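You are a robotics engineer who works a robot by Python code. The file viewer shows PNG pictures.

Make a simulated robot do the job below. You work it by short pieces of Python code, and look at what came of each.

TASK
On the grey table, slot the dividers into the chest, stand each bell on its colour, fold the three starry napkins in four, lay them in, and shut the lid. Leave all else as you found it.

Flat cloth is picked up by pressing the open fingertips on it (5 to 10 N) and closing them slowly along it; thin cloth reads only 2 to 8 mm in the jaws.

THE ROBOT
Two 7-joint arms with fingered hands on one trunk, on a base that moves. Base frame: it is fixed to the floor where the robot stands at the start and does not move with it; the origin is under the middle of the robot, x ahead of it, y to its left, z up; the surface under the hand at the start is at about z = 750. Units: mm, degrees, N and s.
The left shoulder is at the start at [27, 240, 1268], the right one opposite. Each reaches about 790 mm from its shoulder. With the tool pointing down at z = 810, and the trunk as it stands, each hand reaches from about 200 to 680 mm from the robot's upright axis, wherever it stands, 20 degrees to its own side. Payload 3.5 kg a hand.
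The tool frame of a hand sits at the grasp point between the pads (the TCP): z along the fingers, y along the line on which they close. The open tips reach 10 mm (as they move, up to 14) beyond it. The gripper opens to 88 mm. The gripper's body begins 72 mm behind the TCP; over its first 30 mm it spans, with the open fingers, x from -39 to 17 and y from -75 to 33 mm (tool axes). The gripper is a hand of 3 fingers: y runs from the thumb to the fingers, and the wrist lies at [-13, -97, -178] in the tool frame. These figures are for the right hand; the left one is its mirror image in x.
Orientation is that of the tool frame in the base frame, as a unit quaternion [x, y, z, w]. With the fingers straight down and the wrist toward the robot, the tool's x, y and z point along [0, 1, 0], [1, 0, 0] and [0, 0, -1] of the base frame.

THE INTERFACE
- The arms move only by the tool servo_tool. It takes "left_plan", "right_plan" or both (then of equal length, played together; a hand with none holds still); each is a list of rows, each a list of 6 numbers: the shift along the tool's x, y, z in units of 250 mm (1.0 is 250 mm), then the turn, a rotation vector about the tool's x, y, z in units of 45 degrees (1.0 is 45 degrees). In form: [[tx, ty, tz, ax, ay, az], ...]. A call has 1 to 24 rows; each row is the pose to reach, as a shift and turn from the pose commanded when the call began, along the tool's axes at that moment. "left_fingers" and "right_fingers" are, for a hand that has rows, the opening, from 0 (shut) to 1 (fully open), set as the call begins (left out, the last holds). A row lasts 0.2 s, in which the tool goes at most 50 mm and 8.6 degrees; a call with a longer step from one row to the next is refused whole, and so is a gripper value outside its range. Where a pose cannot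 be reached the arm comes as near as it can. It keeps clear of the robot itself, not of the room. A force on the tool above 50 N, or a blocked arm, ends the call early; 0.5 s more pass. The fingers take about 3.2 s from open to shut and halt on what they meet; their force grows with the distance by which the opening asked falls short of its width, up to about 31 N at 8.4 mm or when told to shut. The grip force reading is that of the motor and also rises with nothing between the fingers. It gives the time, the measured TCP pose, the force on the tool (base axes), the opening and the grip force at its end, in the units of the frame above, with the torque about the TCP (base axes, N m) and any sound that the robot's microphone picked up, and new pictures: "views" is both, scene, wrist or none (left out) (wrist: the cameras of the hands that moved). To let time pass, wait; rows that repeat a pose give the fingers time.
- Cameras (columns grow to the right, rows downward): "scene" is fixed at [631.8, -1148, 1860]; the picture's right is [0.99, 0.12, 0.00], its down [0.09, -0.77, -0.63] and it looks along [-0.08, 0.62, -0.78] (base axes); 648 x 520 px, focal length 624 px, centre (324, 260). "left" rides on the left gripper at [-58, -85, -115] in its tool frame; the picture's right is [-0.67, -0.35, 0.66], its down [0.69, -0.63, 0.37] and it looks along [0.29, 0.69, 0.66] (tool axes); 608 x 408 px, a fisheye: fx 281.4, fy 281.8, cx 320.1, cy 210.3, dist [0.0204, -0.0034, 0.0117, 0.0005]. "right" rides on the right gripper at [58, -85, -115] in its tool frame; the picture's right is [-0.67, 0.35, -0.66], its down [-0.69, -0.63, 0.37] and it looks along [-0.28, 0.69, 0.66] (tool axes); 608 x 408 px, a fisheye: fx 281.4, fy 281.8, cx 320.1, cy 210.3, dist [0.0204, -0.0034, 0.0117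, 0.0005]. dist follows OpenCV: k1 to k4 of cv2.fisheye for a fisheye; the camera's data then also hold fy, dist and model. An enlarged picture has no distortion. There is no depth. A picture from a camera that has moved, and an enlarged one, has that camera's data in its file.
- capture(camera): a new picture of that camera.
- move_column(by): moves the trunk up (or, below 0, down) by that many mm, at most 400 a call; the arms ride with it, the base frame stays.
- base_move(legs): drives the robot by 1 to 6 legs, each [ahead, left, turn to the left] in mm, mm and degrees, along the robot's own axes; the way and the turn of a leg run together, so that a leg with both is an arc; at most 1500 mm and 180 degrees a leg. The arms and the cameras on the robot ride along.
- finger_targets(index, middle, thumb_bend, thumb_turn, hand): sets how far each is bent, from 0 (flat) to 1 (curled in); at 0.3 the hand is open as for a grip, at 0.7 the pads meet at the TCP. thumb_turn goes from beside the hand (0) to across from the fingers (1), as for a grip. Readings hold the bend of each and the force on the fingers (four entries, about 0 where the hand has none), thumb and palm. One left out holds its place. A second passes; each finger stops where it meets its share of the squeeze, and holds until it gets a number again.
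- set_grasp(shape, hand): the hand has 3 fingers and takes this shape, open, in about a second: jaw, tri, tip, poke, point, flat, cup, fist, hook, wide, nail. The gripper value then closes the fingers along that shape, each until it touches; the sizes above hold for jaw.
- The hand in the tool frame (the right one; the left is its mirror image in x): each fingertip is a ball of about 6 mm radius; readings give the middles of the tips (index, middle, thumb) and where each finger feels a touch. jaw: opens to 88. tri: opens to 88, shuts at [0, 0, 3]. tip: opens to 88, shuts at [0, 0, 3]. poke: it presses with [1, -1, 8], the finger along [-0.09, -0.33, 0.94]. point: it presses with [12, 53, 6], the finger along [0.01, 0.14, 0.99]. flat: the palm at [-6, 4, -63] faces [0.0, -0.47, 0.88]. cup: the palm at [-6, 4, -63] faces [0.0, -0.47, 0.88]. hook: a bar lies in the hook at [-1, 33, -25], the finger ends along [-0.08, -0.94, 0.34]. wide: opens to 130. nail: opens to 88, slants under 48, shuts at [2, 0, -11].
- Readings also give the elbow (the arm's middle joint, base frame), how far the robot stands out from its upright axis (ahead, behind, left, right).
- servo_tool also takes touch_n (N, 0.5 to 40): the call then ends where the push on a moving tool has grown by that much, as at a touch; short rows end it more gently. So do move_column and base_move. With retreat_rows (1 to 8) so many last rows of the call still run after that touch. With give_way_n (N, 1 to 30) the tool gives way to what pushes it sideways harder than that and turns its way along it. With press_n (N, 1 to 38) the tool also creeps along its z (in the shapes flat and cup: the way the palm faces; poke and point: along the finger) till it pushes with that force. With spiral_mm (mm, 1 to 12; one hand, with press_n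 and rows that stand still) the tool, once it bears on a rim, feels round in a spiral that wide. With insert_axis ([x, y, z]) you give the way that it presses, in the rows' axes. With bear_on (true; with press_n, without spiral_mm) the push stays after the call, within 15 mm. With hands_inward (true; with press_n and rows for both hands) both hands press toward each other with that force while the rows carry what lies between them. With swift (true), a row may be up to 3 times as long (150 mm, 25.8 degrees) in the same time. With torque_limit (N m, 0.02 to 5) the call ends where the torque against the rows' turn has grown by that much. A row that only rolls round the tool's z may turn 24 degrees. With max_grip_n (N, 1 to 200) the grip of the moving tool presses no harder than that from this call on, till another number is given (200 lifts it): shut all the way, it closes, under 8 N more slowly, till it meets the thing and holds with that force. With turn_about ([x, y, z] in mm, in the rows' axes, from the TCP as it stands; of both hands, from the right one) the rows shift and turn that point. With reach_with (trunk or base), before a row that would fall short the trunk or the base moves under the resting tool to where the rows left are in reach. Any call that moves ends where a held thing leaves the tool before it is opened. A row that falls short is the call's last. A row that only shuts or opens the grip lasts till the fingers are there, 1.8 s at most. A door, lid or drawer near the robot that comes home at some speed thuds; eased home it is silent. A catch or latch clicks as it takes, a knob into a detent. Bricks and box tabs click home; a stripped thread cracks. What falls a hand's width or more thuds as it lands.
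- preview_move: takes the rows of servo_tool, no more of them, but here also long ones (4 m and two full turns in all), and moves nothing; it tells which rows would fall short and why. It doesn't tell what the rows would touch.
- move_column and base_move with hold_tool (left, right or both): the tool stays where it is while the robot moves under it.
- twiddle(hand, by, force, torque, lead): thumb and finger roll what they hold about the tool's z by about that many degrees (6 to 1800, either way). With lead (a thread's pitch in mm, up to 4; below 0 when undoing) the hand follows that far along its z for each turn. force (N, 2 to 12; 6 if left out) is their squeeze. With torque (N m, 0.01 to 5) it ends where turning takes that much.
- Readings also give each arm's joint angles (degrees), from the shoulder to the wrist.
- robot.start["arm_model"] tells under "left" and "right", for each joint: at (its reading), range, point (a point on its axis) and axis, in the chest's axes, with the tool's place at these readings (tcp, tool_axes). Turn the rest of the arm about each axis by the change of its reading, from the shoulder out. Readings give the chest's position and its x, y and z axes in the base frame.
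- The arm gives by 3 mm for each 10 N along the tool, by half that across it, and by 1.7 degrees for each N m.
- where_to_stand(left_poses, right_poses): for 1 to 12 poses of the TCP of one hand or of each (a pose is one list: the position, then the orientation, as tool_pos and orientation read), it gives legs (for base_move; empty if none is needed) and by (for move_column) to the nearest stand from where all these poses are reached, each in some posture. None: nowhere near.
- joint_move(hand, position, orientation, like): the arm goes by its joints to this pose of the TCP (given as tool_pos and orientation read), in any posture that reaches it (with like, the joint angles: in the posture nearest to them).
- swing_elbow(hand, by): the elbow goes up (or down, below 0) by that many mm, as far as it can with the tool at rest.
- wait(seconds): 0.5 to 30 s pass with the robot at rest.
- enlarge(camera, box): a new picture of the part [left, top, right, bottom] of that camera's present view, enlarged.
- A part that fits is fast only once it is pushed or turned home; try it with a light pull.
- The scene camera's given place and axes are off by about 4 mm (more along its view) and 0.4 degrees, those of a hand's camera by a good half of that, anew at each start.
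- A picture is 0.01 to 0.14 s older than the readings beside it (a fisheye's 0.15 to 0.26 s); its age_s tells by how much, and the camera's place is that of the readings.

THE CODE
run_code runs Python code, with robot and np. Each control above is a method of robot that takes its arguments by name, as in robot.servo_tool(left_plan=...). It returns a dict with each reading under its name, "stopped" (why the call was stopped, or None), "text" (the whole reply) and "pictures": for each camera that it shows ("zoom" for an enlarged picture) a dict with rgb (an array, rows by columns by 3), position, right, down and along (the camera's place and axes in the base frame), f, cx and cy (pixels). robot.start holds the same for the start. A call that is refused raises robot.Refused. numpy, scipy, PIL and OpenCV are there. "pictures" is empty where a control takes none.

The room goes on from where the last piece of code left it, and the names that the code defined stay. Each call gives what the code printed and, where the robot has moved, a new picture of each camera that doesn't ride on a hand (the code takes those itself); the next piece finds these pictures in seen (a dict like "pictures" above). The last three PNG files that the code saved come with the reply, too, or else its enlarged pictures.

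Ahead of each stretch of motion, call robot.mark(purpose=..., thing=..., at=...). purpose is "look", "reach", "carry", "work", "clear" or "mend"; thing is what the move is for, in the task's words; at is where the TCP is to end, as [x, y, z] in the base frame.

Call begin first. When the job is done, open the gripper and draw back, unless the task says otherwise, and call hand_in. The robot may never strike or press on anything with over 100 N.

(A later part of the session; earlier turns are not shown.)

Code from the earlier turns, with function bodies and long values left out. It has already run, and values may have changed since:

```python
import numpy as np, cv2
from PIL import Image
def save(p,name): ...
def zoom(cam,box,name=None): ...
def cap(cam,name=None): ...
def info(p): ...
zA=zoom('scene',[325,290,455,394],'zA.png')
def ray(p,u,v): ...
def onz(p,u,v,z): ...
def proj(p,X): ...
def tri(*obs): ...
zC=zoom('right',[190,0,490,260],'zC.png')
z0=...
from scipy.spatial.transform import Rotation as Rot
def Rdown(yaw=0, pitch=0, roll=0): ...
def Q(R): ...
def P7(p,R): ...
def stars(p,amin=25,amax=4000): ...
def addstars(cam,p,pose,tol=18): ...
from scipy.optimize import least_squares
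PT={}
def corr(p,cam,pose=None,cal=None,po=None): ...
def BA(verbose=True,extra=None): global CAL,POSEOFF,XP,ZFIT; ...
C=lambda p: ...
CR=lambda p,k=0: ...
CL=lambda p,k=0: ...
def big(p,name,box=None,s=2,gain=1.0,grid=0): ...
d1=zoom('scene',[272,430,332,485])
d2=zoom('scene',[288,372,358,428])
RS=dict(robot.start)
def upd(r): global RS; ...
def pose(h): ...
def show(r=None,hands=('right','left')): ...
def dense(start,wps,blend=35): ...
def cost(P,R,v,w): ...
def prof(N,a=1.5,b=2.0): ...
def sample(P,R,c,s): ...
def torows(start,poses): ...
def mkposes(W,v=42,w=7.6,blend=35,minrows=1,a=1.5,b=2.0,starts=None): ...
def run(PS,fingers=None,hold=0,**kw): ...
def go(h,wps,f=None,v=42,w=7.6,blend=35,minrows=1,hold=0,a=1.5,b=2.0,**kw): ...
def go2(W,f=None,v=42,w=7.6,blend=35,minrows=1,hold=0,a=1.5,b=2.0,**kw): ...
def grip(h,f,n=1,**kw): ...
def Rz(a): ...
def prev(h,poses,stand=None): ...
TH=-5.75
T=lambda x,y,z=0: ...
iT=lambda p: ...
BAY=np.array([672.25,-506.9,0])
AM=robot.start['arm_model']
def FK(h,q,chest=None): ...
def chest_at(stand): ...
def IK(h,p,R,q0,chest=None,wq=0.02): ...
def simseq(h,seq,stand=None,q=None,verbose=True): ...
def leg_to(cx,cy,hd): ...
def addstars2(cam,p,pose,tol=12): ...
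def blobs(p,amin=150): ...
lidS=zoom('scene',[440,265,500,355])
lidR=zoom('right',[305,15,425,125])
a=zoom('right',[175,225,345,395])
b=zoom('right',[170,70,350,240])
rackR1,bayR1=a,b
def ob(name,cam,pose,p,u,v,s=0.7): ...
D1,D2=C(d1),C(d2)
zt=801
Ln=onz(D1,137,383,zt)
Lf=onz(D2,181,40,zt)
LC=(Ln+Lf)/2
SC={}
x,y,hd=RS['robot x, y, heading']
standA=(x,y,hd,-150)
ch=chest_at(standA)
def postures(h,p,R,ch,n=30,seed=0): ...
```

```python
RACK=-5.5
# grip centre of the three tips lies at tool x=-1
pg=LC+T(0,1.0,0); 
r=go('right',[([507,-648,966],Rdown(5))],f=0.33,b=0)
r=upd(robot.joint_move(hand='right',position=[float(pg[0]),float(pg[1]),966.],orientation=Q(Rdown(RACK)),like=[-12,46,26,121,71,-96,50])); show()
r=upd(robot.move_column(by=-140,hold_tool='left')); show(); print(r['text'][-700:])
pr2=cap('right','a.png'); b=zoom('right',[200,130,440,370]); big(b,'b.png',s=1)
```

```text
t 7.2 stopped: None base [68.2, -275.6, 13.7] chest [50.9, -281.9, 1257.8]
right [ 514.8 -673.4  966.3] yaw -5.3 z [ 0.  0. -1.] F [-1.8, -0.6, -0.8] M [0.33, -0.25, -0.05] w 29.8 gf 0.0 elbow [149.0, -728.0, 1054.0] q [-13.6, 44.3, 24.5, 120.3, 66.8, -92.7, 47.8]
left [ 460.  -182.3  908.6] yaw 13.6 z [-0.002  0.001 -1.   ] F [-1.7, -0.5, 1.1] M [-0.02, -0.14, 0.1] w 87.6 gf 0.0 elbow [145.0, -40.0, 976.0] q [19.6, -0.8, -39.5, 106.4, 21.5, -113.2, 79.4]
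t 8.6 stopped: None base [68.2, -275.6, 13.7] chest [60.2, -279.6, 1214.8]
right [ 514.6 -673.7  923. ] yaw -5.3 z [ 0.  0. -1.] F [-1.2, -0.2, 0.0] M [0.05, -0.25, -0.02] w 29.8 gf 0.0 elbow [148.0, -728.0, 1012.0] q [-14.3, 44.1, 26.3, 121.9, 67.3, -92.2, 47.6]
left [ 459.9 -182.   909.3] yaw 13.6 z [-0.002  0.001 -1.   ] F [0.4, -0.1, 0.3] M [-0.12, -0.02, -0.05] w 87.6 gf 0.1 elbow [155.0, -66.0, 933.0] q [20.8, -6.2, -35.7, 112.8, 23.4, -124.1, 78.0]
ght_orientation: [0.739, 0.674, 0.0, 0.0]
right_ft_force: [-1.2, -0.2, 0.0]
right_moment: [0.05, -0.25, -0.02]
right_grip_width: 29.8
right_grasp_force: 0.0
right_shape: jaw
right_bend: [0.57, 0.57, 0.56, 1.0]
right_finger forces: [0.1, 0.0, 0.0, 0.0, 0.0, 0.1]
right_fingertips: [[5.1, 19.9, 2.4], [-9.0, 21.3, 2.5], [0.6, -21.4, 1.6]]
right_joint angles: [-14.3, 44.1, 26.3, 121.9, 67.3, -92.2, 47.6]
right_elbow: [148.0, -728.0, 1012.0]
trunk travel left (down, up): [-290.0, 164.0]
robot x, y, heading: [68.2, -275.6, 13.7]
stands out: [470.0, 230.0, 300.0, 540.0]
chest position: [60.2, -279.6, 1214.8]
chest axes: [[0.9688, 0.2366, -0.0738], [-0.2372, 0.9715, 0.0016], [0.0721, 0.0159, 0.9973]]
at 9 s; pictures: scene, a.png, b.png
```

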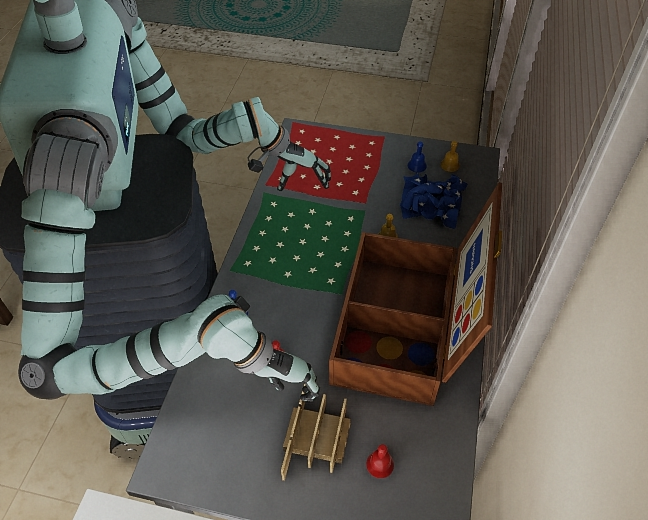

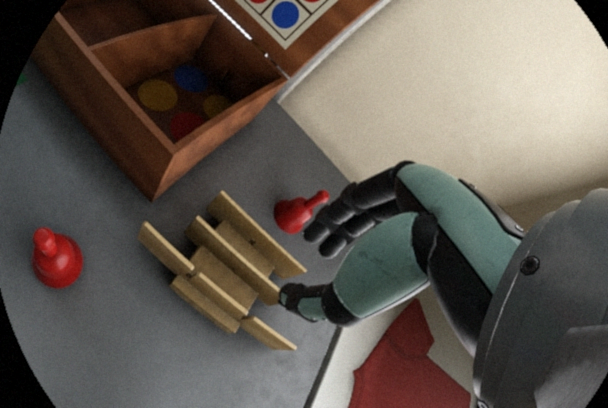

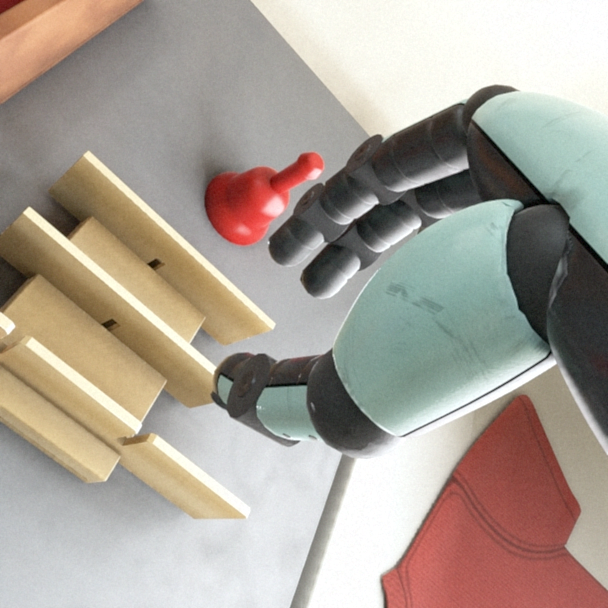

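```python
print([l for l in r['text'].split('\n') if 'reach' in l or 'short' in l])
rackR2=zoom('right',[130,180,310,360]); big(rackR2,'a.png',s=1)
bayR2=zoom('right',[120,0,320,200]); big(bayR2,'b.png',s=1,gain=1.3); print(blobs(bayR2))
lid2=zoom('right',[255,0,315,40]); print(blobs(lid2))
def mark_pts(p,cam,pose,pts,name,s=1,gain=1.0):
    im=(255*np.clip(np.asarray(p['rgb']).astype(np.float32)*gain/255,0,1)**0.8).astype(np.uint8).copy(); q=corr(p,cam,pose)
    im=cv2.resize(im,None,fx=s,fy=s,interpolation=cv2.INTER_CUBIC)
    for X in pts:
        u,v=proj(q,X)*s; cv2.drawMarker(im,(int(round(u)),int(round(v))),(255,0,255),cv2.MARKER_CROSS,9,1)
    Image.fromarray(im).save(name)
mark_pts(rackR2,'right',2,[XP[n] for n in ('Lfar','Lnear','S1far','S2far')],'a.png')
robot.mark(purpose='reach',thing='long divider',at=[515,-674,789])
r=upd(robot.move_column(by=-80)); show()
pr3=zoom('right',[110,150,368,408]); 
mark_pts(pr3,'right',3,[XP[n] for n in ('Lfar','Lnear','S1far','S2far')]+[LC],'c.png')
```

```text
['left hand out of reach, approached as far as the arm can: row 1']
[('b', 306.31, 326.05, 1.0, 4606), ('b', 521.5, 167.86, 1.0, 4396), ('r', 597.99, 600.95, 0.621, 200), ('r', 302.77, 440.26, 0.928, 3577), ('r', 580.71, 79.37, 0.973, 4850), ('r', 451.2, 75.56, 1.0, 4947), ('y', 392.51, 404.94, 0.672, 161), ('y', 198.02, 373.14, 0.679, 295), ('y', 220.96, 345.32, 0.629, 160), ('y', 205.67, 326.21, 0.648, 699), ('y', 511.87, 12.78, 0.84, 1409)]
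[('b', 320.18, 254.0, 1.0, 75386), ('r', 544.09, 43.01, 0.876, 12264), ('r', 63.38, 34.16, 0.885, 9430), ('y', 30.55, 565.32, 0.702, 1054)]
t 10.1 stopped: None base [68.2, -275.6, 13.7] chest [85.7, -273.4, 1132.5]
right [ 513.8 -673.6  844.2] yaw -5.4 z [ 0.003 -0.    -1.   ] F [-1.2, -0.8, -0.2] M [0.38, -0.19, -0.09] w 29.8 gf 0.1 elbow [145.0, -778.0, 1021.0] q [-27.3, 61.2, 26.2, 125.6, 65.9, -72.6, 56.7]
left [ 459.8 -182.   829.8] yaw 13.6 z [-0.003  0.002 -1.   ] F [1.5, -0.5, 0.8] M [0.01, 0.25, 0.08] w 87.6 gf 0.1 elbow [180.0, -41.0, 845.0] q [26.3, -1.5, -40.1, 118.1, 30.5, -132.7, 88.9]
at 10 s; pictures: scene, b.png, a.png, c.png
```

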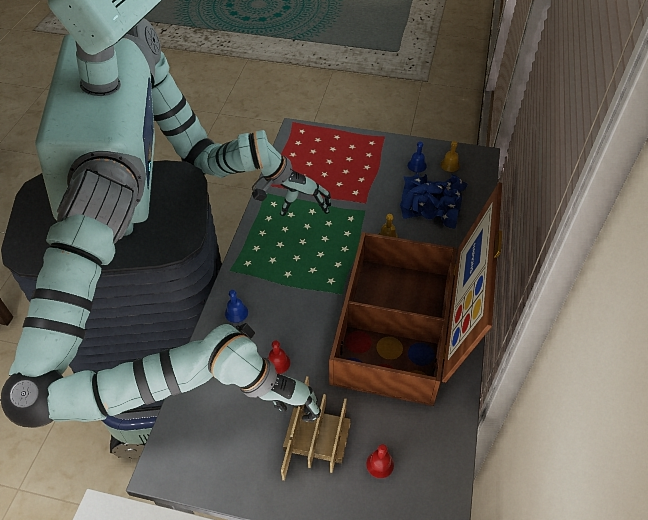

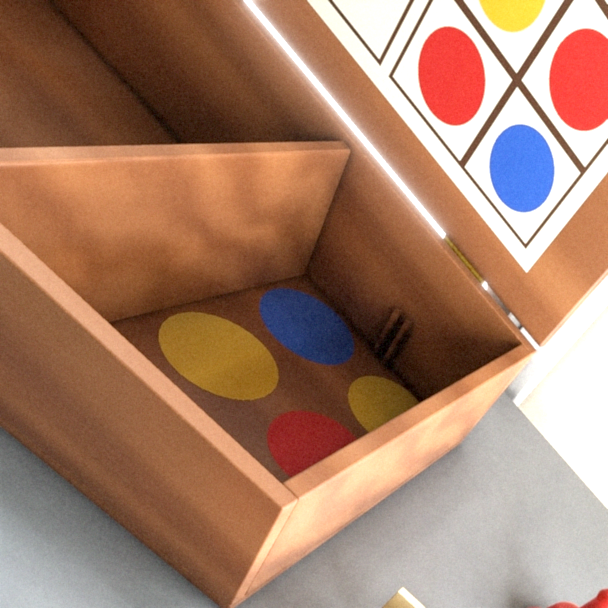

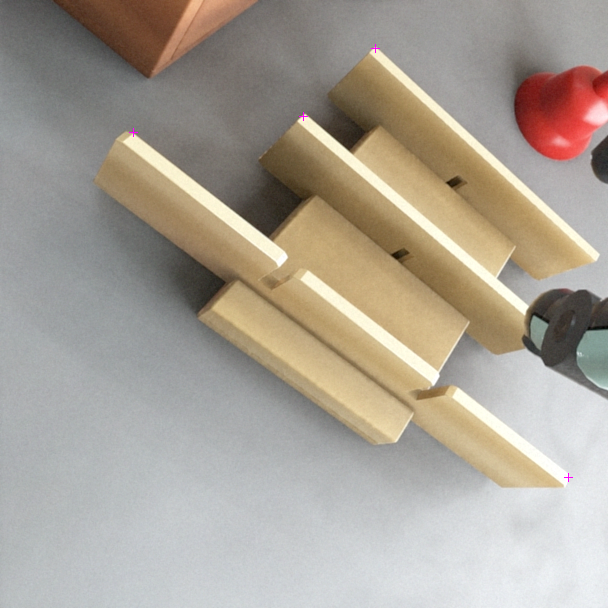

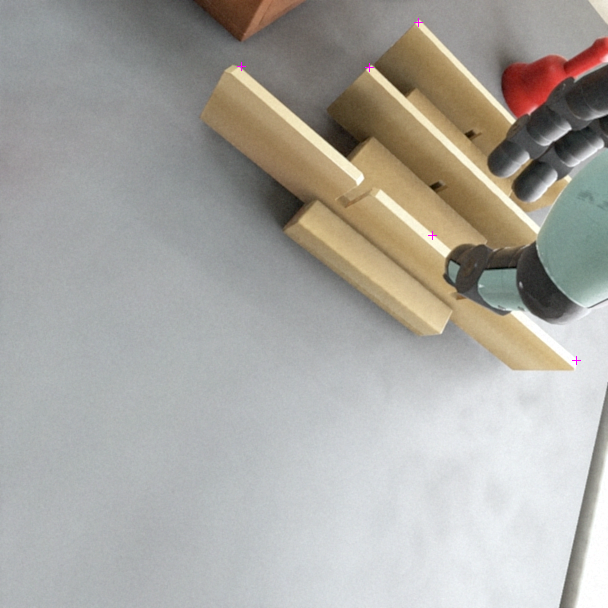

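```python
r=go('right',[([514.4,-673.7,789],Rdown(RACK))],f=0.25,v=25); show(hands=['right'])
r=grip('right',0,max_grip_n=25); show(hands=['right']); print(RS['right_fingertips'],RS['right_finger forces']); print(r['text'])
held0=zoom('right',[60,150,368,408]); big(held0,'a.png',s=1); pose_held0=pose('right')
b=zoom('scene',[265,365,365,485]); big(b,'b.png',s=1)
```

```text
t 11.3 stopped: None base [68.1, -275.6, 13.7] chest [85.6, -273.3, 1132.7]
right [ 514.9 -673.3  787.9] yaw -5.4 z [ 0.003 -0.    -1.   ] F [-0.8, -0.3, 0.7] M [0.26, -0.16, -0.01] w 23.6 gf 0.0 elbow [142.0, -763.0, 988.0] q [-23.7, 55.6, 17.6, 120.2, 56.5, -66.7, 52.4]
t 12.6 stopped: None base [68.2, -275.6, 13.7] chest [85.8, -273.4, 1132.6]
right [ 515.1 -673.4  787.7] yaw -5.4 z [ 0.003 -0.    -1.   ] F [-0.7, -0.4, 0.6] M [0.24, -0.19, -0.04] w 0.2 gf 25.2 elbow [142.0, -763.0, 988.0] q [-23.7, 55.6, 17.6, 120.2, 56.5, -66.7, 52.4]
[[6.2, 2.9, 4.4], [-9.5, 3.3, 2.9], [0.5, -7.1, 2.4]] [12.0, 4.9, 0.1, 0.1, 16.9, 0.0]
time: 12.6
left_tool_pos: [460.2, -182.0, 828.4]
left_orientation: [0.618, 0.786, 0.0, -0.003]
left_ft_force: [1.0, 0.9, 0.3]
left_mean force: [1.05, 0.78, 0.27]
left_moment: [-0.22, 0.14, -0.04]
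left_grip_width: 87.6
left_grasp_force: 0.0
left_shape: jaw
left_bend: [0.3, 0.3, 0.3, 0.97]
left_finger forces: [0.0, 0.1, 0.1, 0.0, 0.0, 0.1]
left_fingertips: [[-4.7, 49.0, 1.7], [8.1, 50.3, 2.9], [0.8, -50.3, 1.2]]
left_joint angles: [26.4, -1.4, -40.1, 117.9, 30.4, -132.4, 88.9]
left_elbow: [180.0, -40.0, 845.0]
right_tool_pos: [515.1, -673.4, 787.7]
right_orientation: [0.74, 0.673, 0.001, 0.001]
right_ft_force: [-0.7, -0.4, 0.6]
right_mean force: [-0.7, -0.21, 0.7]
right_moment: [0.24, -0.19, -0.04]
right_grip_width: 0.2
right_grasp_force: 25.2
right_shape: jaw
right_bend: [0.7, 0.71, 0.68, 1.0]
right_finger forces: [12.0, 4.9, 0.1, 0.1, 16.9, 0.0]
right_fingertips: [[6.2, 2.9, 4.4], [-9.5, 3.3, 2.9], [0.5, -7.1, 2.4]]
right_touch: [[5.9, -0.5, 3.6], [-9.4, 1.4, 2.6], [-0.6, -4.1, 2.1]]
right_joint angles: [-23.7, 55.6, 17.6, 120.2, 56.5, -66.7, 52.4]
right_elbow: [142.0, -763.0, 988.0]
right joints allow a turn about the tool's z of: [190.0, -270.0]
trunk travel left (down, up): [-210.0, 244.0]
robot x, y, heading: [68.2, -275.6, 13.7]
stands out: [470.0, 230.0, 300.0, 560.0]
chest position: [85.8, -273.4, 1132.6]
chest axes: [[0.959, 0.2344, -0.1594], [-0.2372, 0.9715, 0.0018], [0.1552, 0.0361, 0.9872]]
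at 13 s; pictures: scene, a.png, b.png
```

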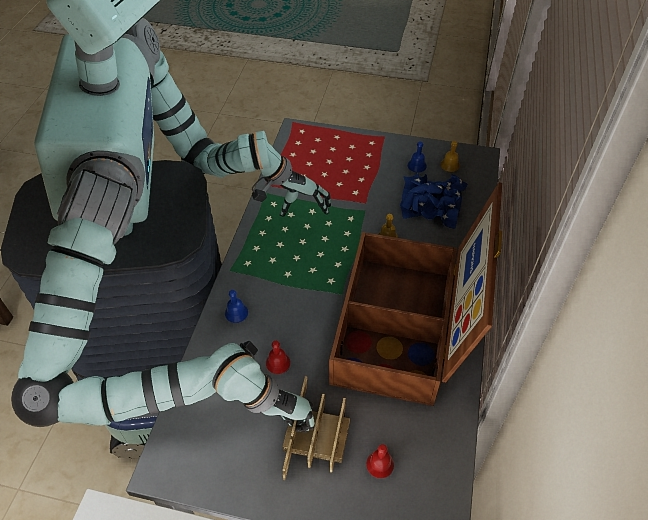

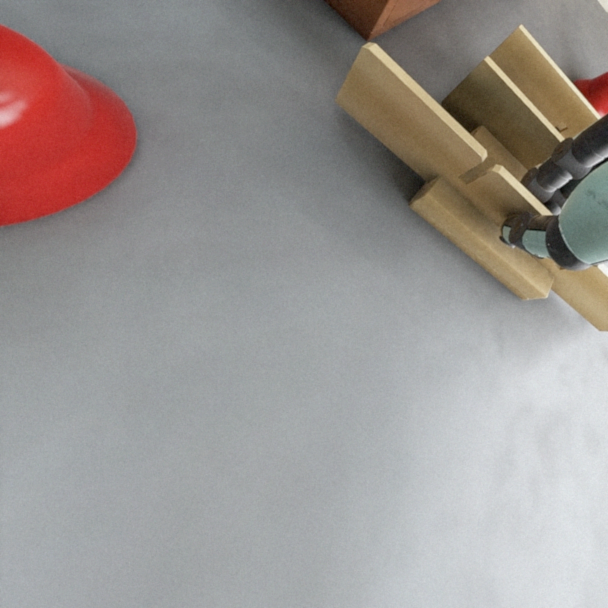

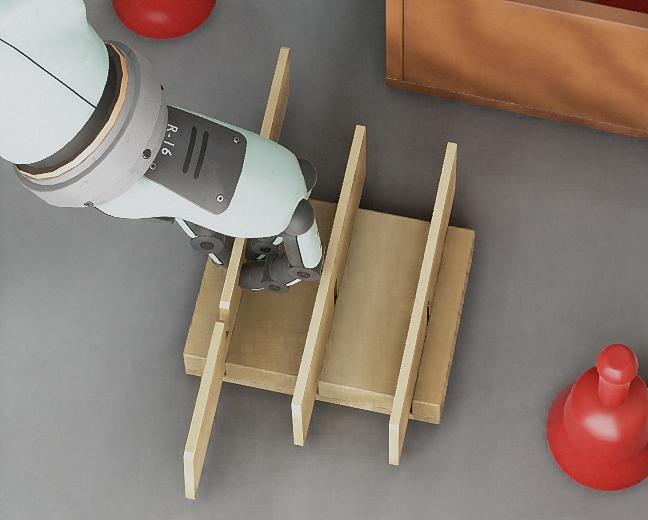

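```python
p,R=pose('right')
tgt=np.array([673.3,-507.3,890])
wps=[([p[0],p[1],830],R,10),([p[0]+15,p[1]+15,905],Rdown(RACK+8),30),(tgt+[0,0,12],Rdown(TH+84),15),(tgt,Rdown(TH+90))]
print(prev('right',[(np.array(w[0]),w[1]) for w in wps]+[(tgt+[0,0,-100],Rdown(TH+90))])['text'])
robot.mark(purpose='carry',thing='long divider',at=[673,-507,790])
r=go('right',wps); show(hands=['right']); print(RS['right_fingertips'],RS['right_finger forces'],RS.get('right_touch'))
h4=zoom('right',[140,100,440,400]); big(h4,'a.png',s=1,gain=1.2)
s4=zoom('scene',[325,270,455,400]); big(s4,'b.png',s=1,gain=1.3)
```

```text
every row is in reach
right fingertips at the last pose, as now bent (base frame): [[669.0, -505.0, 785.0], [684.0, -505.0, 786.0], [673.0, -515.0, 787.0]]
t 16.5 stopped: None base [68.2, -275.6, 13.7] chest [87.2, -272.9, 1132.6]
right [ 674.9 -508.1  888.7] yaw 84.3 z [-0.006 -0.004 -1.   ] F [-1.3, -2.0, 0.0] M [0.28, -0.21, -0.16] w 0.0 gf 25.1 elbow [403.0, -685.0, 1031.0] q [43.7, 61.9, -17.8, 75.4, 128.1, -99.6, -31.1]
[[5.2, 2.0, 4.3], [-11.9, 3.6, 2.4], [-0.9, -6.6, 2.0]] [17.3, 7.8, 0.0, 0.0, 25.2, 0.0] [[5.4, 0.1, 2.5], [-12.3, 0.2, 1.9], [-0.3, -4.1, 2.2]]
at 16 s; pictures: scene, a.png, b.png
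```

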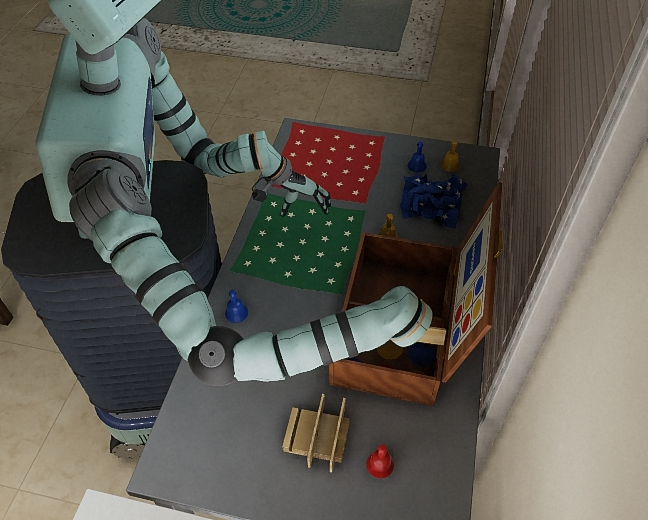

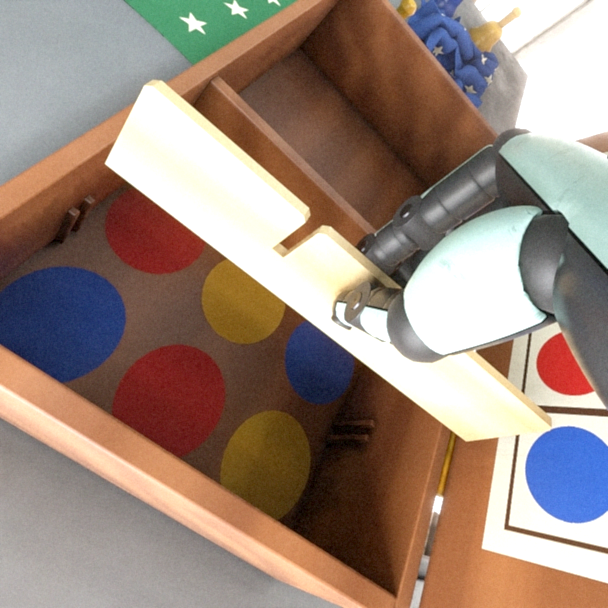

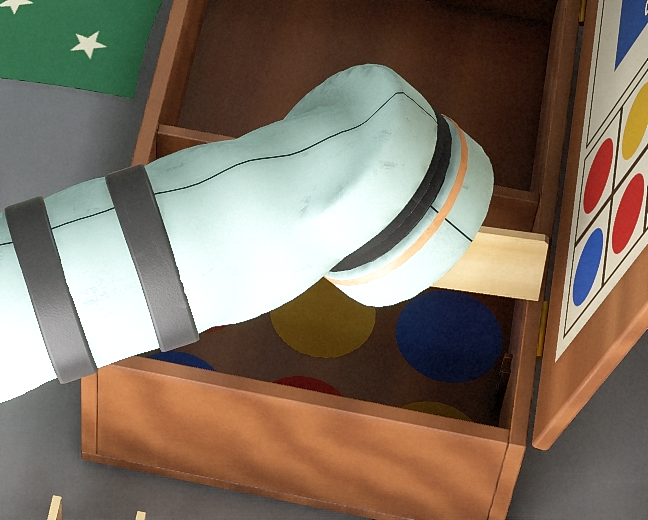

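```python
def zat(cam,X,half,pose=None):
    p0=cap(cam); u,v=proj(corr(p0,cam,pose),X); W,H=(648,520) if cam=='scene' else (608,408)
    return zoom(cam,[int(max(0,u-half)),int(max(0,v-half)),int(min(W,u+half)),int(min(H,v+half))])
e1=zat('right',tgt+T(-70,0,-8),62); big(e1,'a.png',s=1.5,gain=0.9)
e2=zat('right',tgt+T(80,0,-30),52); big(e2,'b.png',s=1.5,gain=1.1)
e3=zat('scene',tgt+T(85,0,-25),28); big(e3,'c.png',s=1.5,gain=1.1)
```

```text
at 16 s; pictures: a.png, b.png, c.png
```

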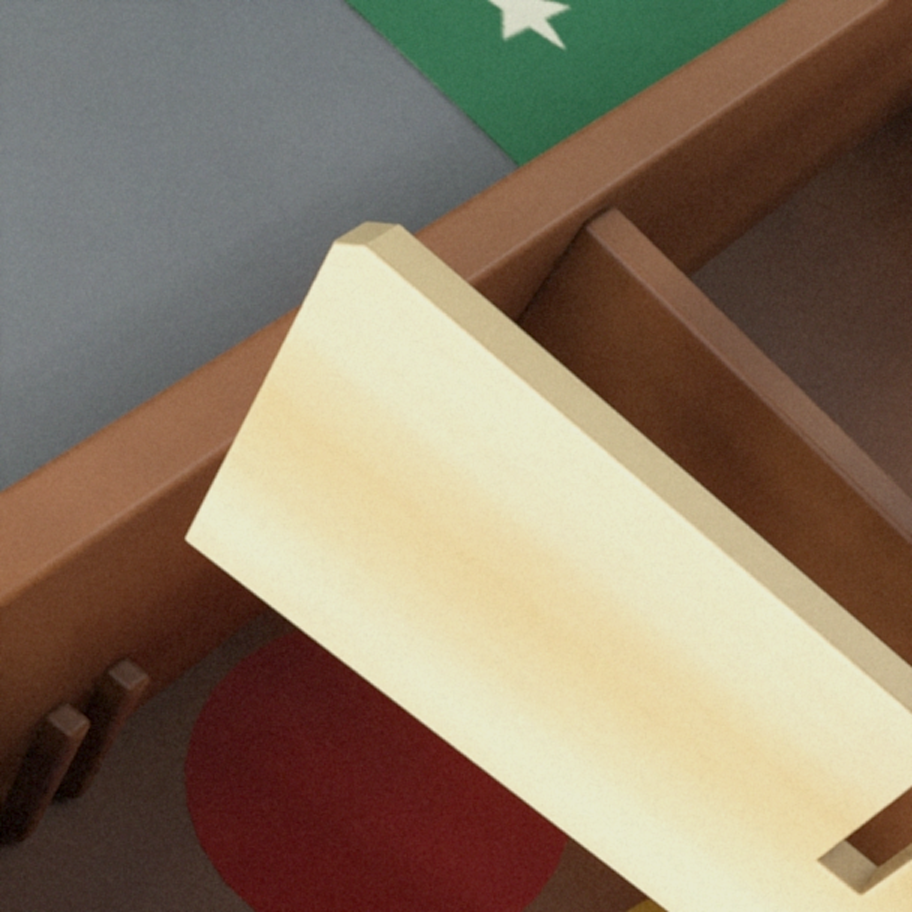

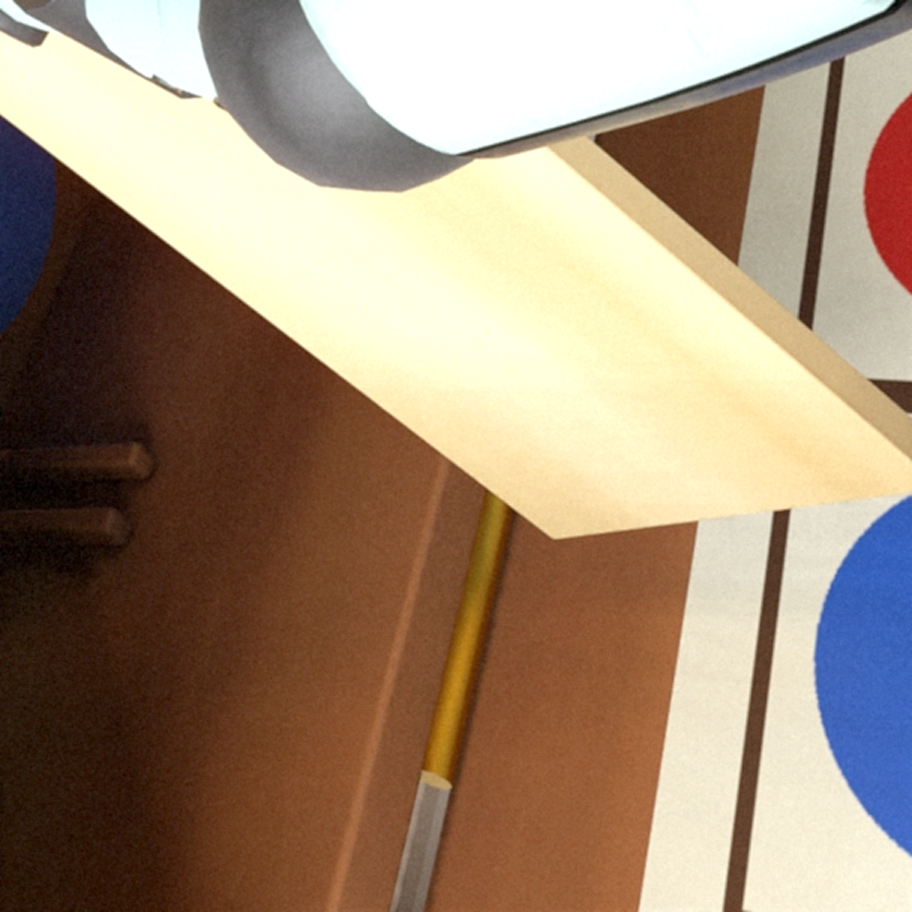

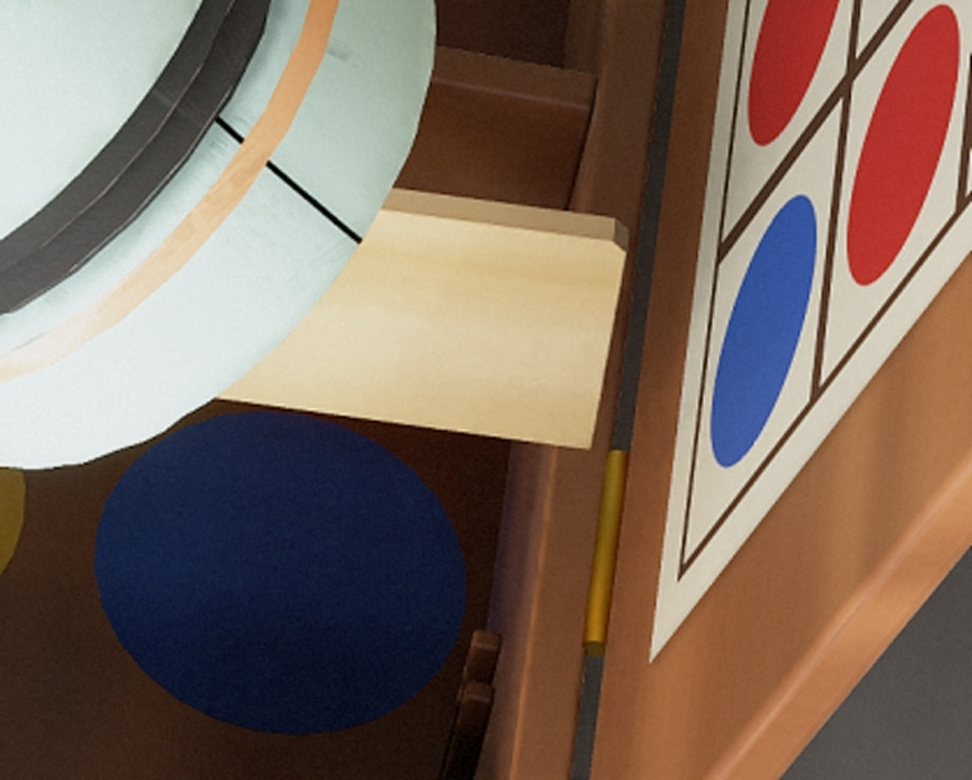

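```python
ra=zoom('scene',[325,305,385,365]); rb=zoom('scene',[400,325,460,385])
k=1/1.5
ob('ribFL','scene',None,ra,216,312,1.5); ob('ribFR','scene',None,ra,208,341,1.5); ob('ribBL','scene',None,rb,376,294,1.5); ob('ribBR','scene',None,rb,372,326,1.5)
ob('ribFL','right',4,e1,127*k,673*k,1.5); ob('ribFR','right',4,e1,68*k,719*k,1.5); ob('ribBL','right',4,e2,141*k,459*k,2); ob('ribBR','right',4,e2,118*k,526*k,2)
ob('spotB','right',2,bayR2,306.3,326.05,1); ob('lb1','right',2,bayR2,521.5,167.86,0.7); ob('lr2','right',2,bayR2,451.2,75.56,0.7)
ob('Lfar','right',2,rackR2,133,135,2); ob('S1far','right',2,rackR2,303,117,1.5); ob('S2far','right',2,rackR2,375,49,1.5)
p=zoom('right',[170,30,330,130]); print('stars',addstars2('right',p,4))
lid4=zoom('right',[375,290,455,370]); bl=blobs(lid4); print(bl)
for b_ in bl:
    if b_[3]>0.99:
        for n in ('lb1','lr2','lr1'):
            if np.linalg.norm(proj(corr(lid4,'right'),XP[n])-b_[1:3])<30: ob(n,'right',4,lid4,b_[1],b_[2],2.0); print(n)
BA()
for n in XP:
    if n.startswith('rib') or n.startswith('spot'): print(n,XP[n].round(1),iT(XP[n]).round(1))
def fitbody(obs,p0,R0,dims0,dsig,prior=None):
    def f(x):
        R=Rot.from_rotvec(np.radians(x[3:6])).as_matrix()@R0; d=x[6:]
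        r=[(proj(q,x[:3]+R@np.array(fn(d)))-[u,v])/s for q,u,v,fn,s in obs]
        r.append((d-dims0)/dsig)
        if prior: r.append(prior(x[:3],R))
        return np.concatenate(r)
    s=least_squares(f,np.r_[p0,0,0,0,dims0]); x=s.x
    cov=np.linalg.inv(s.jac.T@s.jac)
    print('res',s.fun.round(1),'sd',np.sqrt(np.diag(cov)).round(2))
    return x[:3],Rot.from_rotvec(np.radians(x[3:6])).as_matrix()@R0,x[6:]
E1,E2,E3,H4=CR(e1,4),CR(e2,4),C(e3),CR(h4,4)
# local: x along length (to the back), y thickness (left), z up; origin bottom centre; dims: half length,height,chamfer,notch pos,notch half width,notch z
obsL=[(E1,186*k,539*k,lambda d:[-d[0],-2,0],1),(E1,334*k,243*k,lambda d:[-d[0],-2,d[1]-d[2]],1),(E1,367*k,246*k,lambda d:[-d[0]+d[2],-2,d[1]],1),(E1,365*k,222*k,lambda d:[-d[0],2,d[1]-d[2]],1.5),(E1,399*k,225*k,lambda d:[-d[0]+d[2],2,d[1]],1.5),
(E1,817*k,859*k,lambda d:[-d[3]-d[4],-2,d[5]],1),(E1,861*k,893*k,lambda d:[-d[3]+d[4],-2,d[5]],1),(E2,553*k,539*k,lambda d:[d[0],-2,0],1),(H4,551,428,lambda d:[d[0],-2,d[1]-d[2]],2),
(E3,591*k,449*k,lambda d:[d[0],-2,0],2),(E3,625*k,251*k,lambda d:[d[0],-2,d[1]-d[2]],2),(E3,612*k,240*k,lambda d:[d[0]-d[2],-2,d[1]],2),(E3,614*k,218*k,lambda d:[d[0]-d[2],2,d[1]],2)]
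Pb,Rb,dm=fitbody(obsL,tgt+[0,0,-32],Rz(TH),np.array([93.3,45,2.5,32.3,2.4,22.5]),np.array([.4,1,1,.4,.5,1.5]))
print(Pb,iT(Pb),dm,'rot rel chest',np.degrees(Rot.from_matrix(Rz(-TH)@Rb).as_rotvec()))
p,R=pose('right'); print('in tool',R.T@(Pb-p),R.T@Rb)
```

```text
stars 18
[('b', 393.16, 485.65, 0.965, 77406), ('r', 356.17, 127.29, 0.894, 27857)]
scene [ 0.621 -2.612 -5.222  0.127 -0.316  0.034]
left [ 1.144 -1.052  3.176  0.211 -0.196  0.067]
right [-0.027 -0.398 -1.575 -0.125  0.14  -0.089]
zt 749.0735390912208 cost 29.817357324728924
scene None 52 rms 0.31 None
left 0 48 rms 0.36 [ 0.066 -0.002  0.106  0.012 -0.02   0.001]
right 0 52 rms 0.21 [-0.212 -0.019 -0.187 -0.045  0.035  0.086]
left 1 31 rms 0.3 [ 0.033 -0.093 -0.19  -0.004 -0.002 -0.01 ]
right 4 22 rms 0.39 [-0.004  0.102  1.028  0.108  0.075 -0.259]
right 1 30 rms 0.22 [-0.15  -0.014 -0.393 -0.061  0.029  0.072]
right 2 6 rms 0.48 [ 0.255 -0.006 -0.13  -0.     0.001 -0.03 ]
spotB [ 742.8 -480.9  757.3] [ 787.2 -404.   757.3]
spotY [ 678.2 -474.5  756.9] [ 722.3 -404.2  756.9]
ribFL [ 582.4 -492.   793.6] [ 628.8 -431.2  793.6]
ribFR [ 581.8 -501.2  795.3] [ 629.1 -440.4  795.3]
ribBL [ 767.8 -512.4  798. ] [ 815.3 -432.9  798. ]
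ribBR [ 767.  -520.9  798.2] [ 815.3 -441.4  798.2]
res [-0.1  0.  -0.8  0.2 -1.   0.3  1.9 -0.2  1.1 -0.2  0.3 -0.3 -0.3  0.2
 -0.1  0.2 -0.7  1.1 -0.6 -0.6  0.2  0.2 -0.2 -0.1 -0.1 -0.9  1.8  0.
 -0.5 -0.1  0.3 -0.4] sd [0.1  0.25 0.49 0.45 0.16 0.13 0.18 0.36 0.1  0.22 0.1  0.28]
[ 679.162 -511.137  858.81 ] [ 726.954 -440.521  858.81 ] [94.029 45.021  2.047 32.272  2.567 21.846] rot rel chest [-4.314 -2.357  1.256]
in tool [-4.717 -2.468 29.874] [[-0.999  0.02   0.048]
 [ 0.023  0.997  0.07 ]
 [-0.046  0.071 -0.996]]
at 16 s; pictures: 082_zoom.png, 083_zoom.png, 084_zoom.png
```

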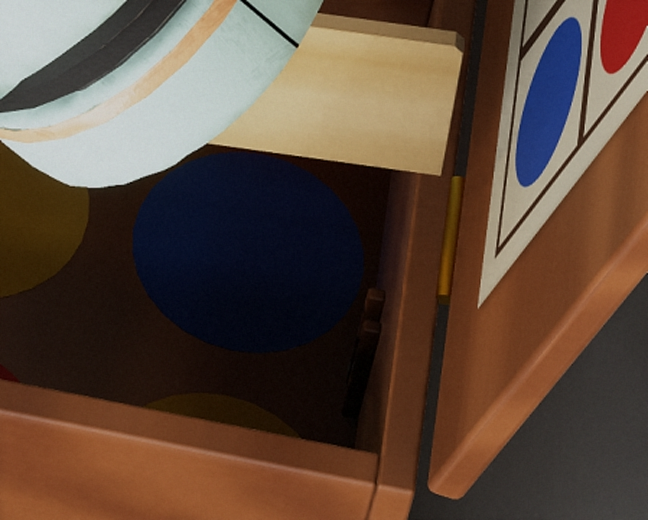

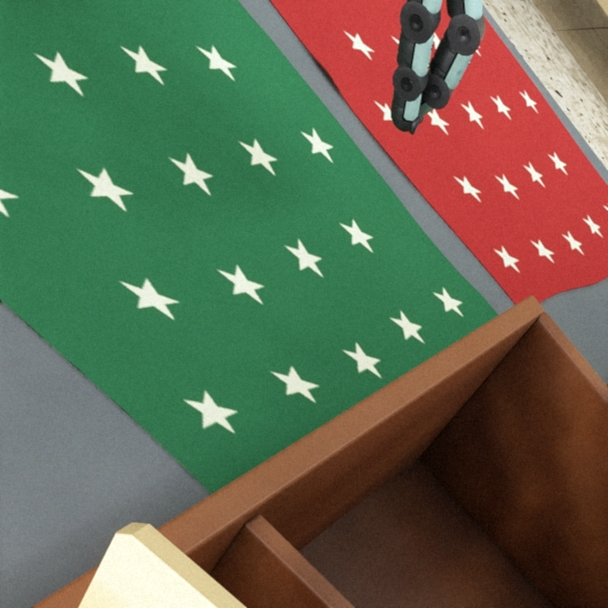

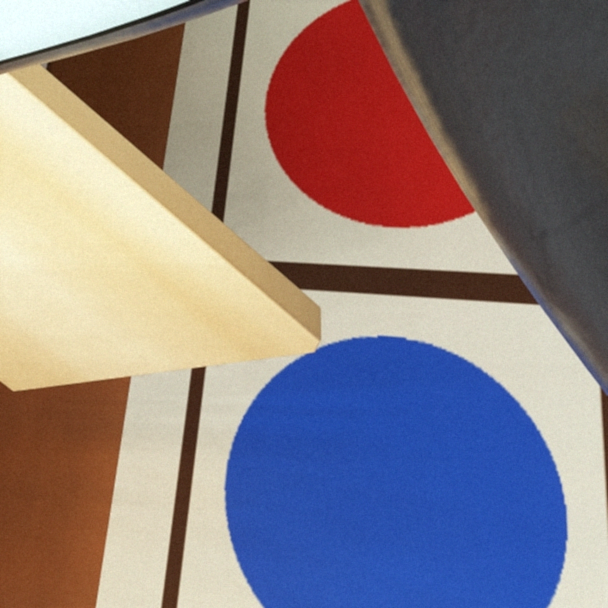

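```python
for nm,(q,u,v,z) in dict(ribFL=(E1,127*k,673*k,798),ribFR=(E1,68*k,719*k,798),ribBL=(E2,141*k,459*k,798),ribBR=(E2,118*k,526*k,798),
   fwall1=(E1,0,605*k,849),fwall2=(E1,585*k,215*k,849),fwall3=(E1,880*k,12*k,849),bwall1=(E2,445*k,460*k,849),bwall2=(E2,335*k,905*k,849),BRi=(H4,396,592,849),rwall=(H4,0,347,849),
   red=(H4,168.5,401,757.5),yel=(H4,266,467,757.5)).items(): print(nm,iT(onz(q,u,v,z)).round(1))
for nm,(q,u,v,z) in dict(ribFL=(C(ra),216,312,798),ribFR=(C(ra),208,341,798),ribBL=(C(rb),376,294,798),ribBR=(C(rb),372,326,798),FRi=(C(ra),146,452,849),BRi=(C(rb),378,453,849),FLi=(C(z0),216,143,849)).items(): print('scene',nm,iT(onz(q,u,v,z)).round(1))
for nm,(q,u,v,z) in dict(FRi=(CR(bayR2,2),281,484,849),BRi=(CR(bayR2,2),521,344,849),FRi1=(CR(bayR1,1),266,457,849),BRi1=(CR(bayR1,1),555,338,849)).items(): print('r',nm,iT(onz(q,u,v,z)).round(1))
f1=zoom('right',[140,235,230,325]); big(f1,'a.png',s=1.5,gain=1.0)
f2=zoom('right',[300,330,390,408]); big(f2,'b.png',s=1.5,gain=1.0)
```

```text
ribFL [ 629.5 -433.1  798. ]
ribFR [ 629.6 -441.4  798. ]
ribBL [ 815.4 -432.8  798. ]
ribBR [ 815.6 -441.2  798. ]
fwall1 [ 627.5 -457.1  849. ]
fwall2 [ 628.2 -376.8  849. ]
fwall3 [ 628.1 -304.7  849. ]
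bwall1 [ 817.  -433.7  849. ]
bwall2 [ 817.1 -476.5  849. ]
BRi [ 815.3 -500.   849. ]
rwall [ 654.1 -501.8  849. ]
red [ 721.3 -471.5  757.5]
yel [ 787.2 -471.4  757.5]
scene ribFL [ 629.3 -433.9  798. ]
scene ribFR [ 629.1 -441.8  798. ]
scene ribBL [ 815.2 -433.5  798. ]
scene ribBR [ 815.2 -441.9  798. ]
scene FRi [ 627.3 -502.3  849. ]
scene BRi [ 816.5 -502.3  849. ]
scene FLi [ 628.3 -195.5  849. ]
r FRi [ 624.6 -502.2  849. ]
r BRi [ 814.3 -502.7  849. ]
r FRi1 [ 625.7 -502.3  849. ]
r BRi1 [ 817.4 -502.4  849. ]
at 16 s; pictures: a.png, b.png
```

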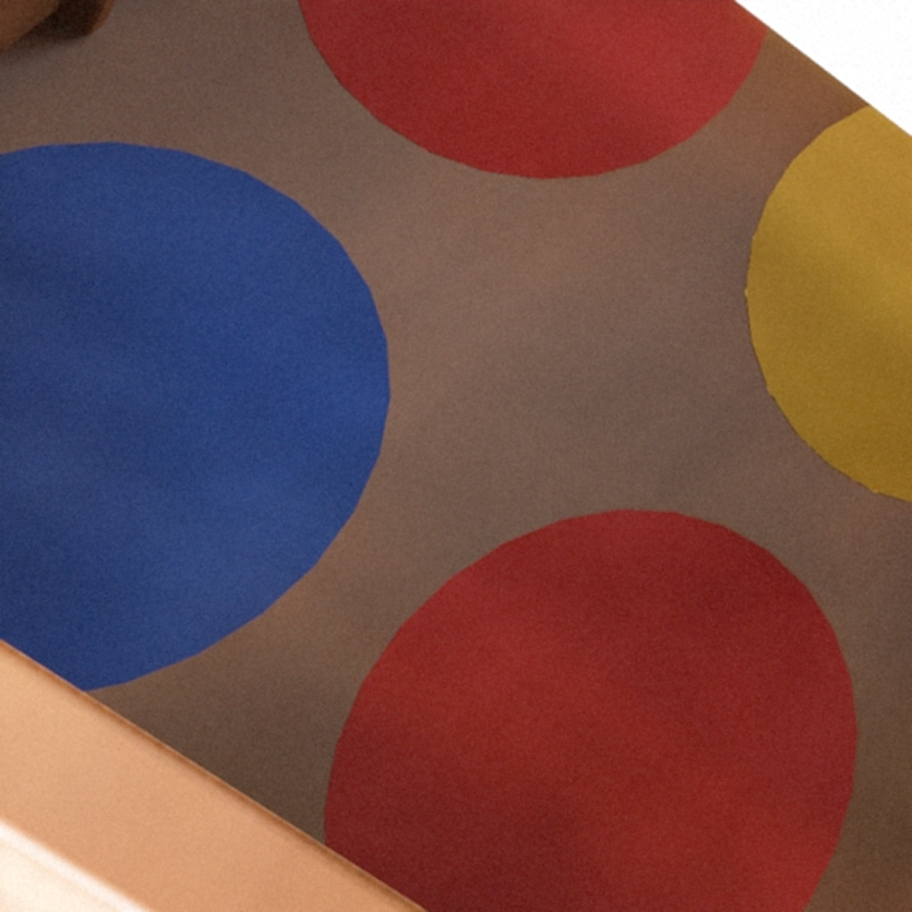

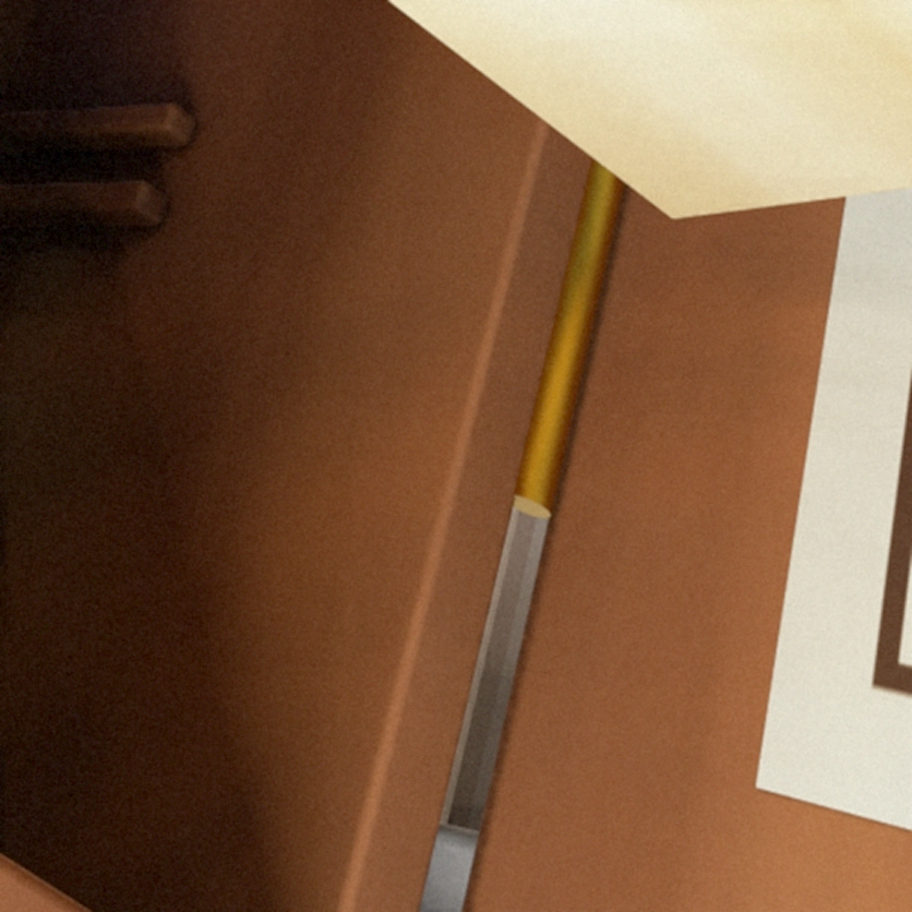

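```python
p,R=pose('right'); HP=R.T@(Pb-p); HR=R.T@Rb
def tool_for(P,Rw):
    Rt=Rw@HR.T; return np.array(P)-Rt@HP,Rt
def body_now(h='right'):
    p,R=pose(h); return p+R@HP,R@HR
r=go('right',[tool_for(T(722.4,-437.2,852.5),Rz(TH))],v=10,w=2.5,minrows=3); show(hands=['right'])
B,BR=body_now(); print(iT(B),np.degrees(Rot.from_matrix(Rz(-TH)@BR).as_rotvec()))
def corners(dm,P,R): return [P+R@np.array(c) for c in ([-dm[0],-2,0],[dm[0],-2,0],[-dm[0],-2,dm[1]-dm[2]],[dm[0],-2,dm[1]-dm[2]])]
def look_ends(pid,z,half=35):
    B,BR=body_now(); cs=corners(dm,B,BR); out=[]
    for i,nm in ((0,'a.png'),(1,'b.png')):
        e=zat('right',cs[i],half,pid); out.append(e)
        mark_pts(e,'right',pid,cs+[T(x,y,z) for x in (627.6,817.2) for y in (-450,-441.3,-433,-425)],nm,gain=1.0)
    return out
g1,g2=look_ends(4,849)
g3=zat('scene',corners(dm,B,BR)[1],28); mark_pts(g3,'scene',None,corners(dm,B,BR),'c.png')
```

```text
t 17.5 stopped: None base [68.2, -275.6, 13.7] chest [87.2, -273.0, 1132.6]
right [ 671.6 -507.   883.2] yaw 82.8 z [-0.035  0.076 -0.996] F [-0.1, -1.7, -0.3] M [0.32, 0.0, -0.02] w 0.0 gf 24.8 elbow [398.0, -685.0, 1024.0] q [41.8, 61.1, -16.1, 73.6, 131.1, -98.7, -32.3]
[ 722.387 -437.566  853.046] [ 0.044 -0.183 -0.155]
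at 17 s; pictures: scene, a.png, b.png, c.png
```

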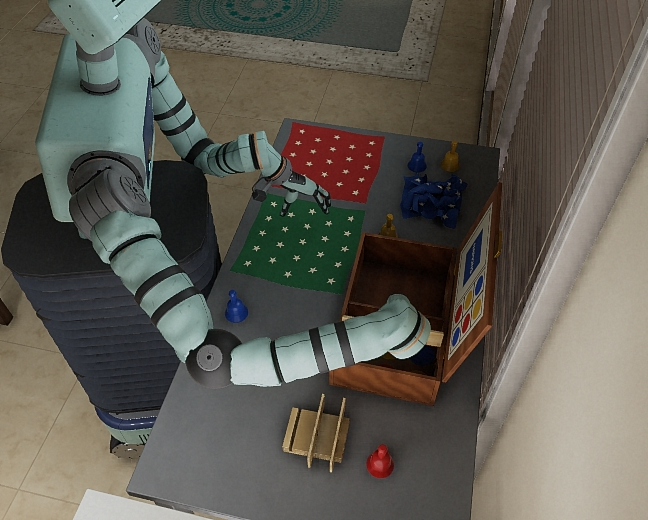

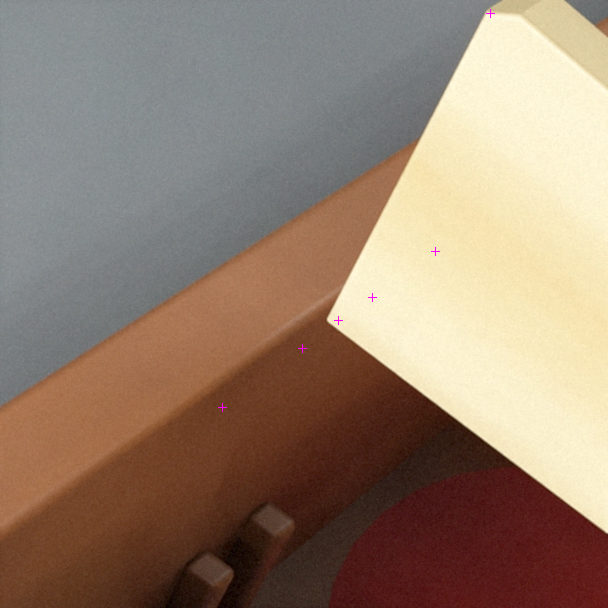

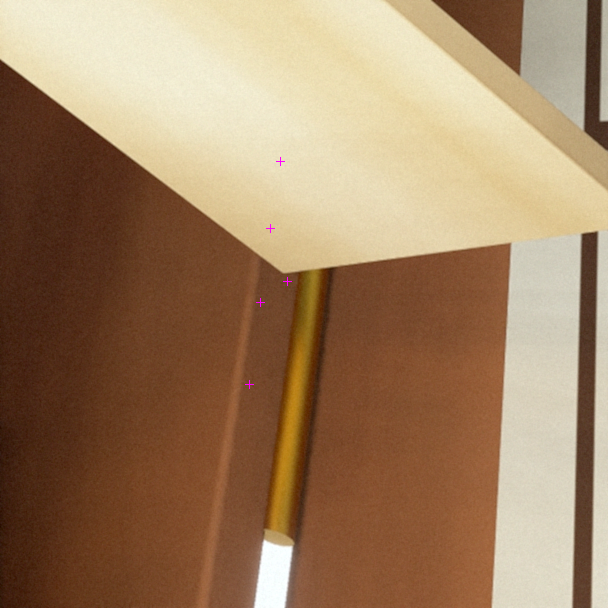

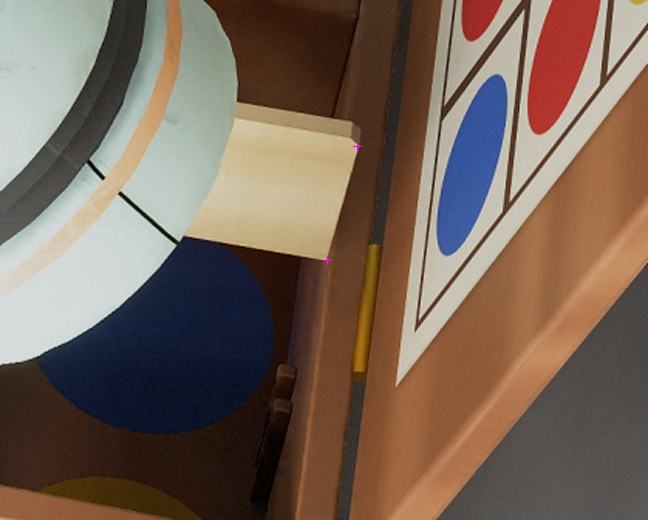

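```python
G1,G2,G3=CR(g1,4),CR(g2,4),C(g3)
B,BR=body_now()
obsL=[(G1,327,320,lambda d:[-d[0],-2,0],1),(G1,487,12,lambda d:[-d[0],-2,d[1]-d[2]],1.5),(G1,522,15,lambda d:[-d[0]+d[2],-2,d[1]],1.5),(G2,283,272,lambda d:[d[0],-2,0],1),
(G3,326,260,lambda d:[d[0],-2,0],2),(G3,357,146,lambda d:[d[0],-2,d[1]-d[2]],2),(G3,350,138,lambda d:[d[0]-d[2],-2,d[1]],2)]
def pr(P,R): return np.r_[(P-B)/1.0,np.degrees(Rot.from_matrix(R@BR.T).as_rotvec())/0.5]
P2,R2,_=fitbody(obsL,B,BR,dm,np.full(6,.05),pr)
print(iT(P2),np.degrees(Rot.from_matrix(Rz(-TH)@R2).as_rotvec()))
for nm,(q,u,v,z) in dict(ribFL=(G1,272,520,798),ribFR=(G1,210,570,798),fw=(G1,300,322,848.3),fw2=(G1,0,534,848.3),bw=(G2,251,262,848.3),bw2=(G2,197,607,848.3),sBL=(G3,286,369,798),sBR=(G3,281,403,798),sbw=(G3,327,262,848.3)).items(): print(nm,iT(onz(q,u,v,z)).round(1))
```

```text
res [ 0.5 -0.2 -0.3 -0.1 -0.3  0.3 -0.5  0.6  0.  -0.9  0.7 -1.  -0.2 -0.7
 -0.   0.   0.   0.   0.   0.  -0.2 -0.3  0.3 -0.2  1.3  1.4] sd [0.07 0.14 0.23 0.22 0.12 0.09 0.05 0.05 0.04 0.05 0.05 0.05]
[ 722.198 -437.843  853.38 ] [-0.115  0.446  0.569]
ribFL [ 627.9 -430.1  798. ]
ribFR [ 627.9 -438.5  798. ]
fw [ 625.6 -439.   848.3]
fw2 [ 625.5 -468.2  848.3]
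bw [ 815.6 -437.6  848.3]
bw2 [ 815.  -471.8  848.3]
sBL [ 814.9 -433.1  798. ]
sBR [ 814.8 -441.5  798. ]
sbw [ 816.9 -437.1  848.3]
at 17 s; pictures: none, as the robot has not moved
```

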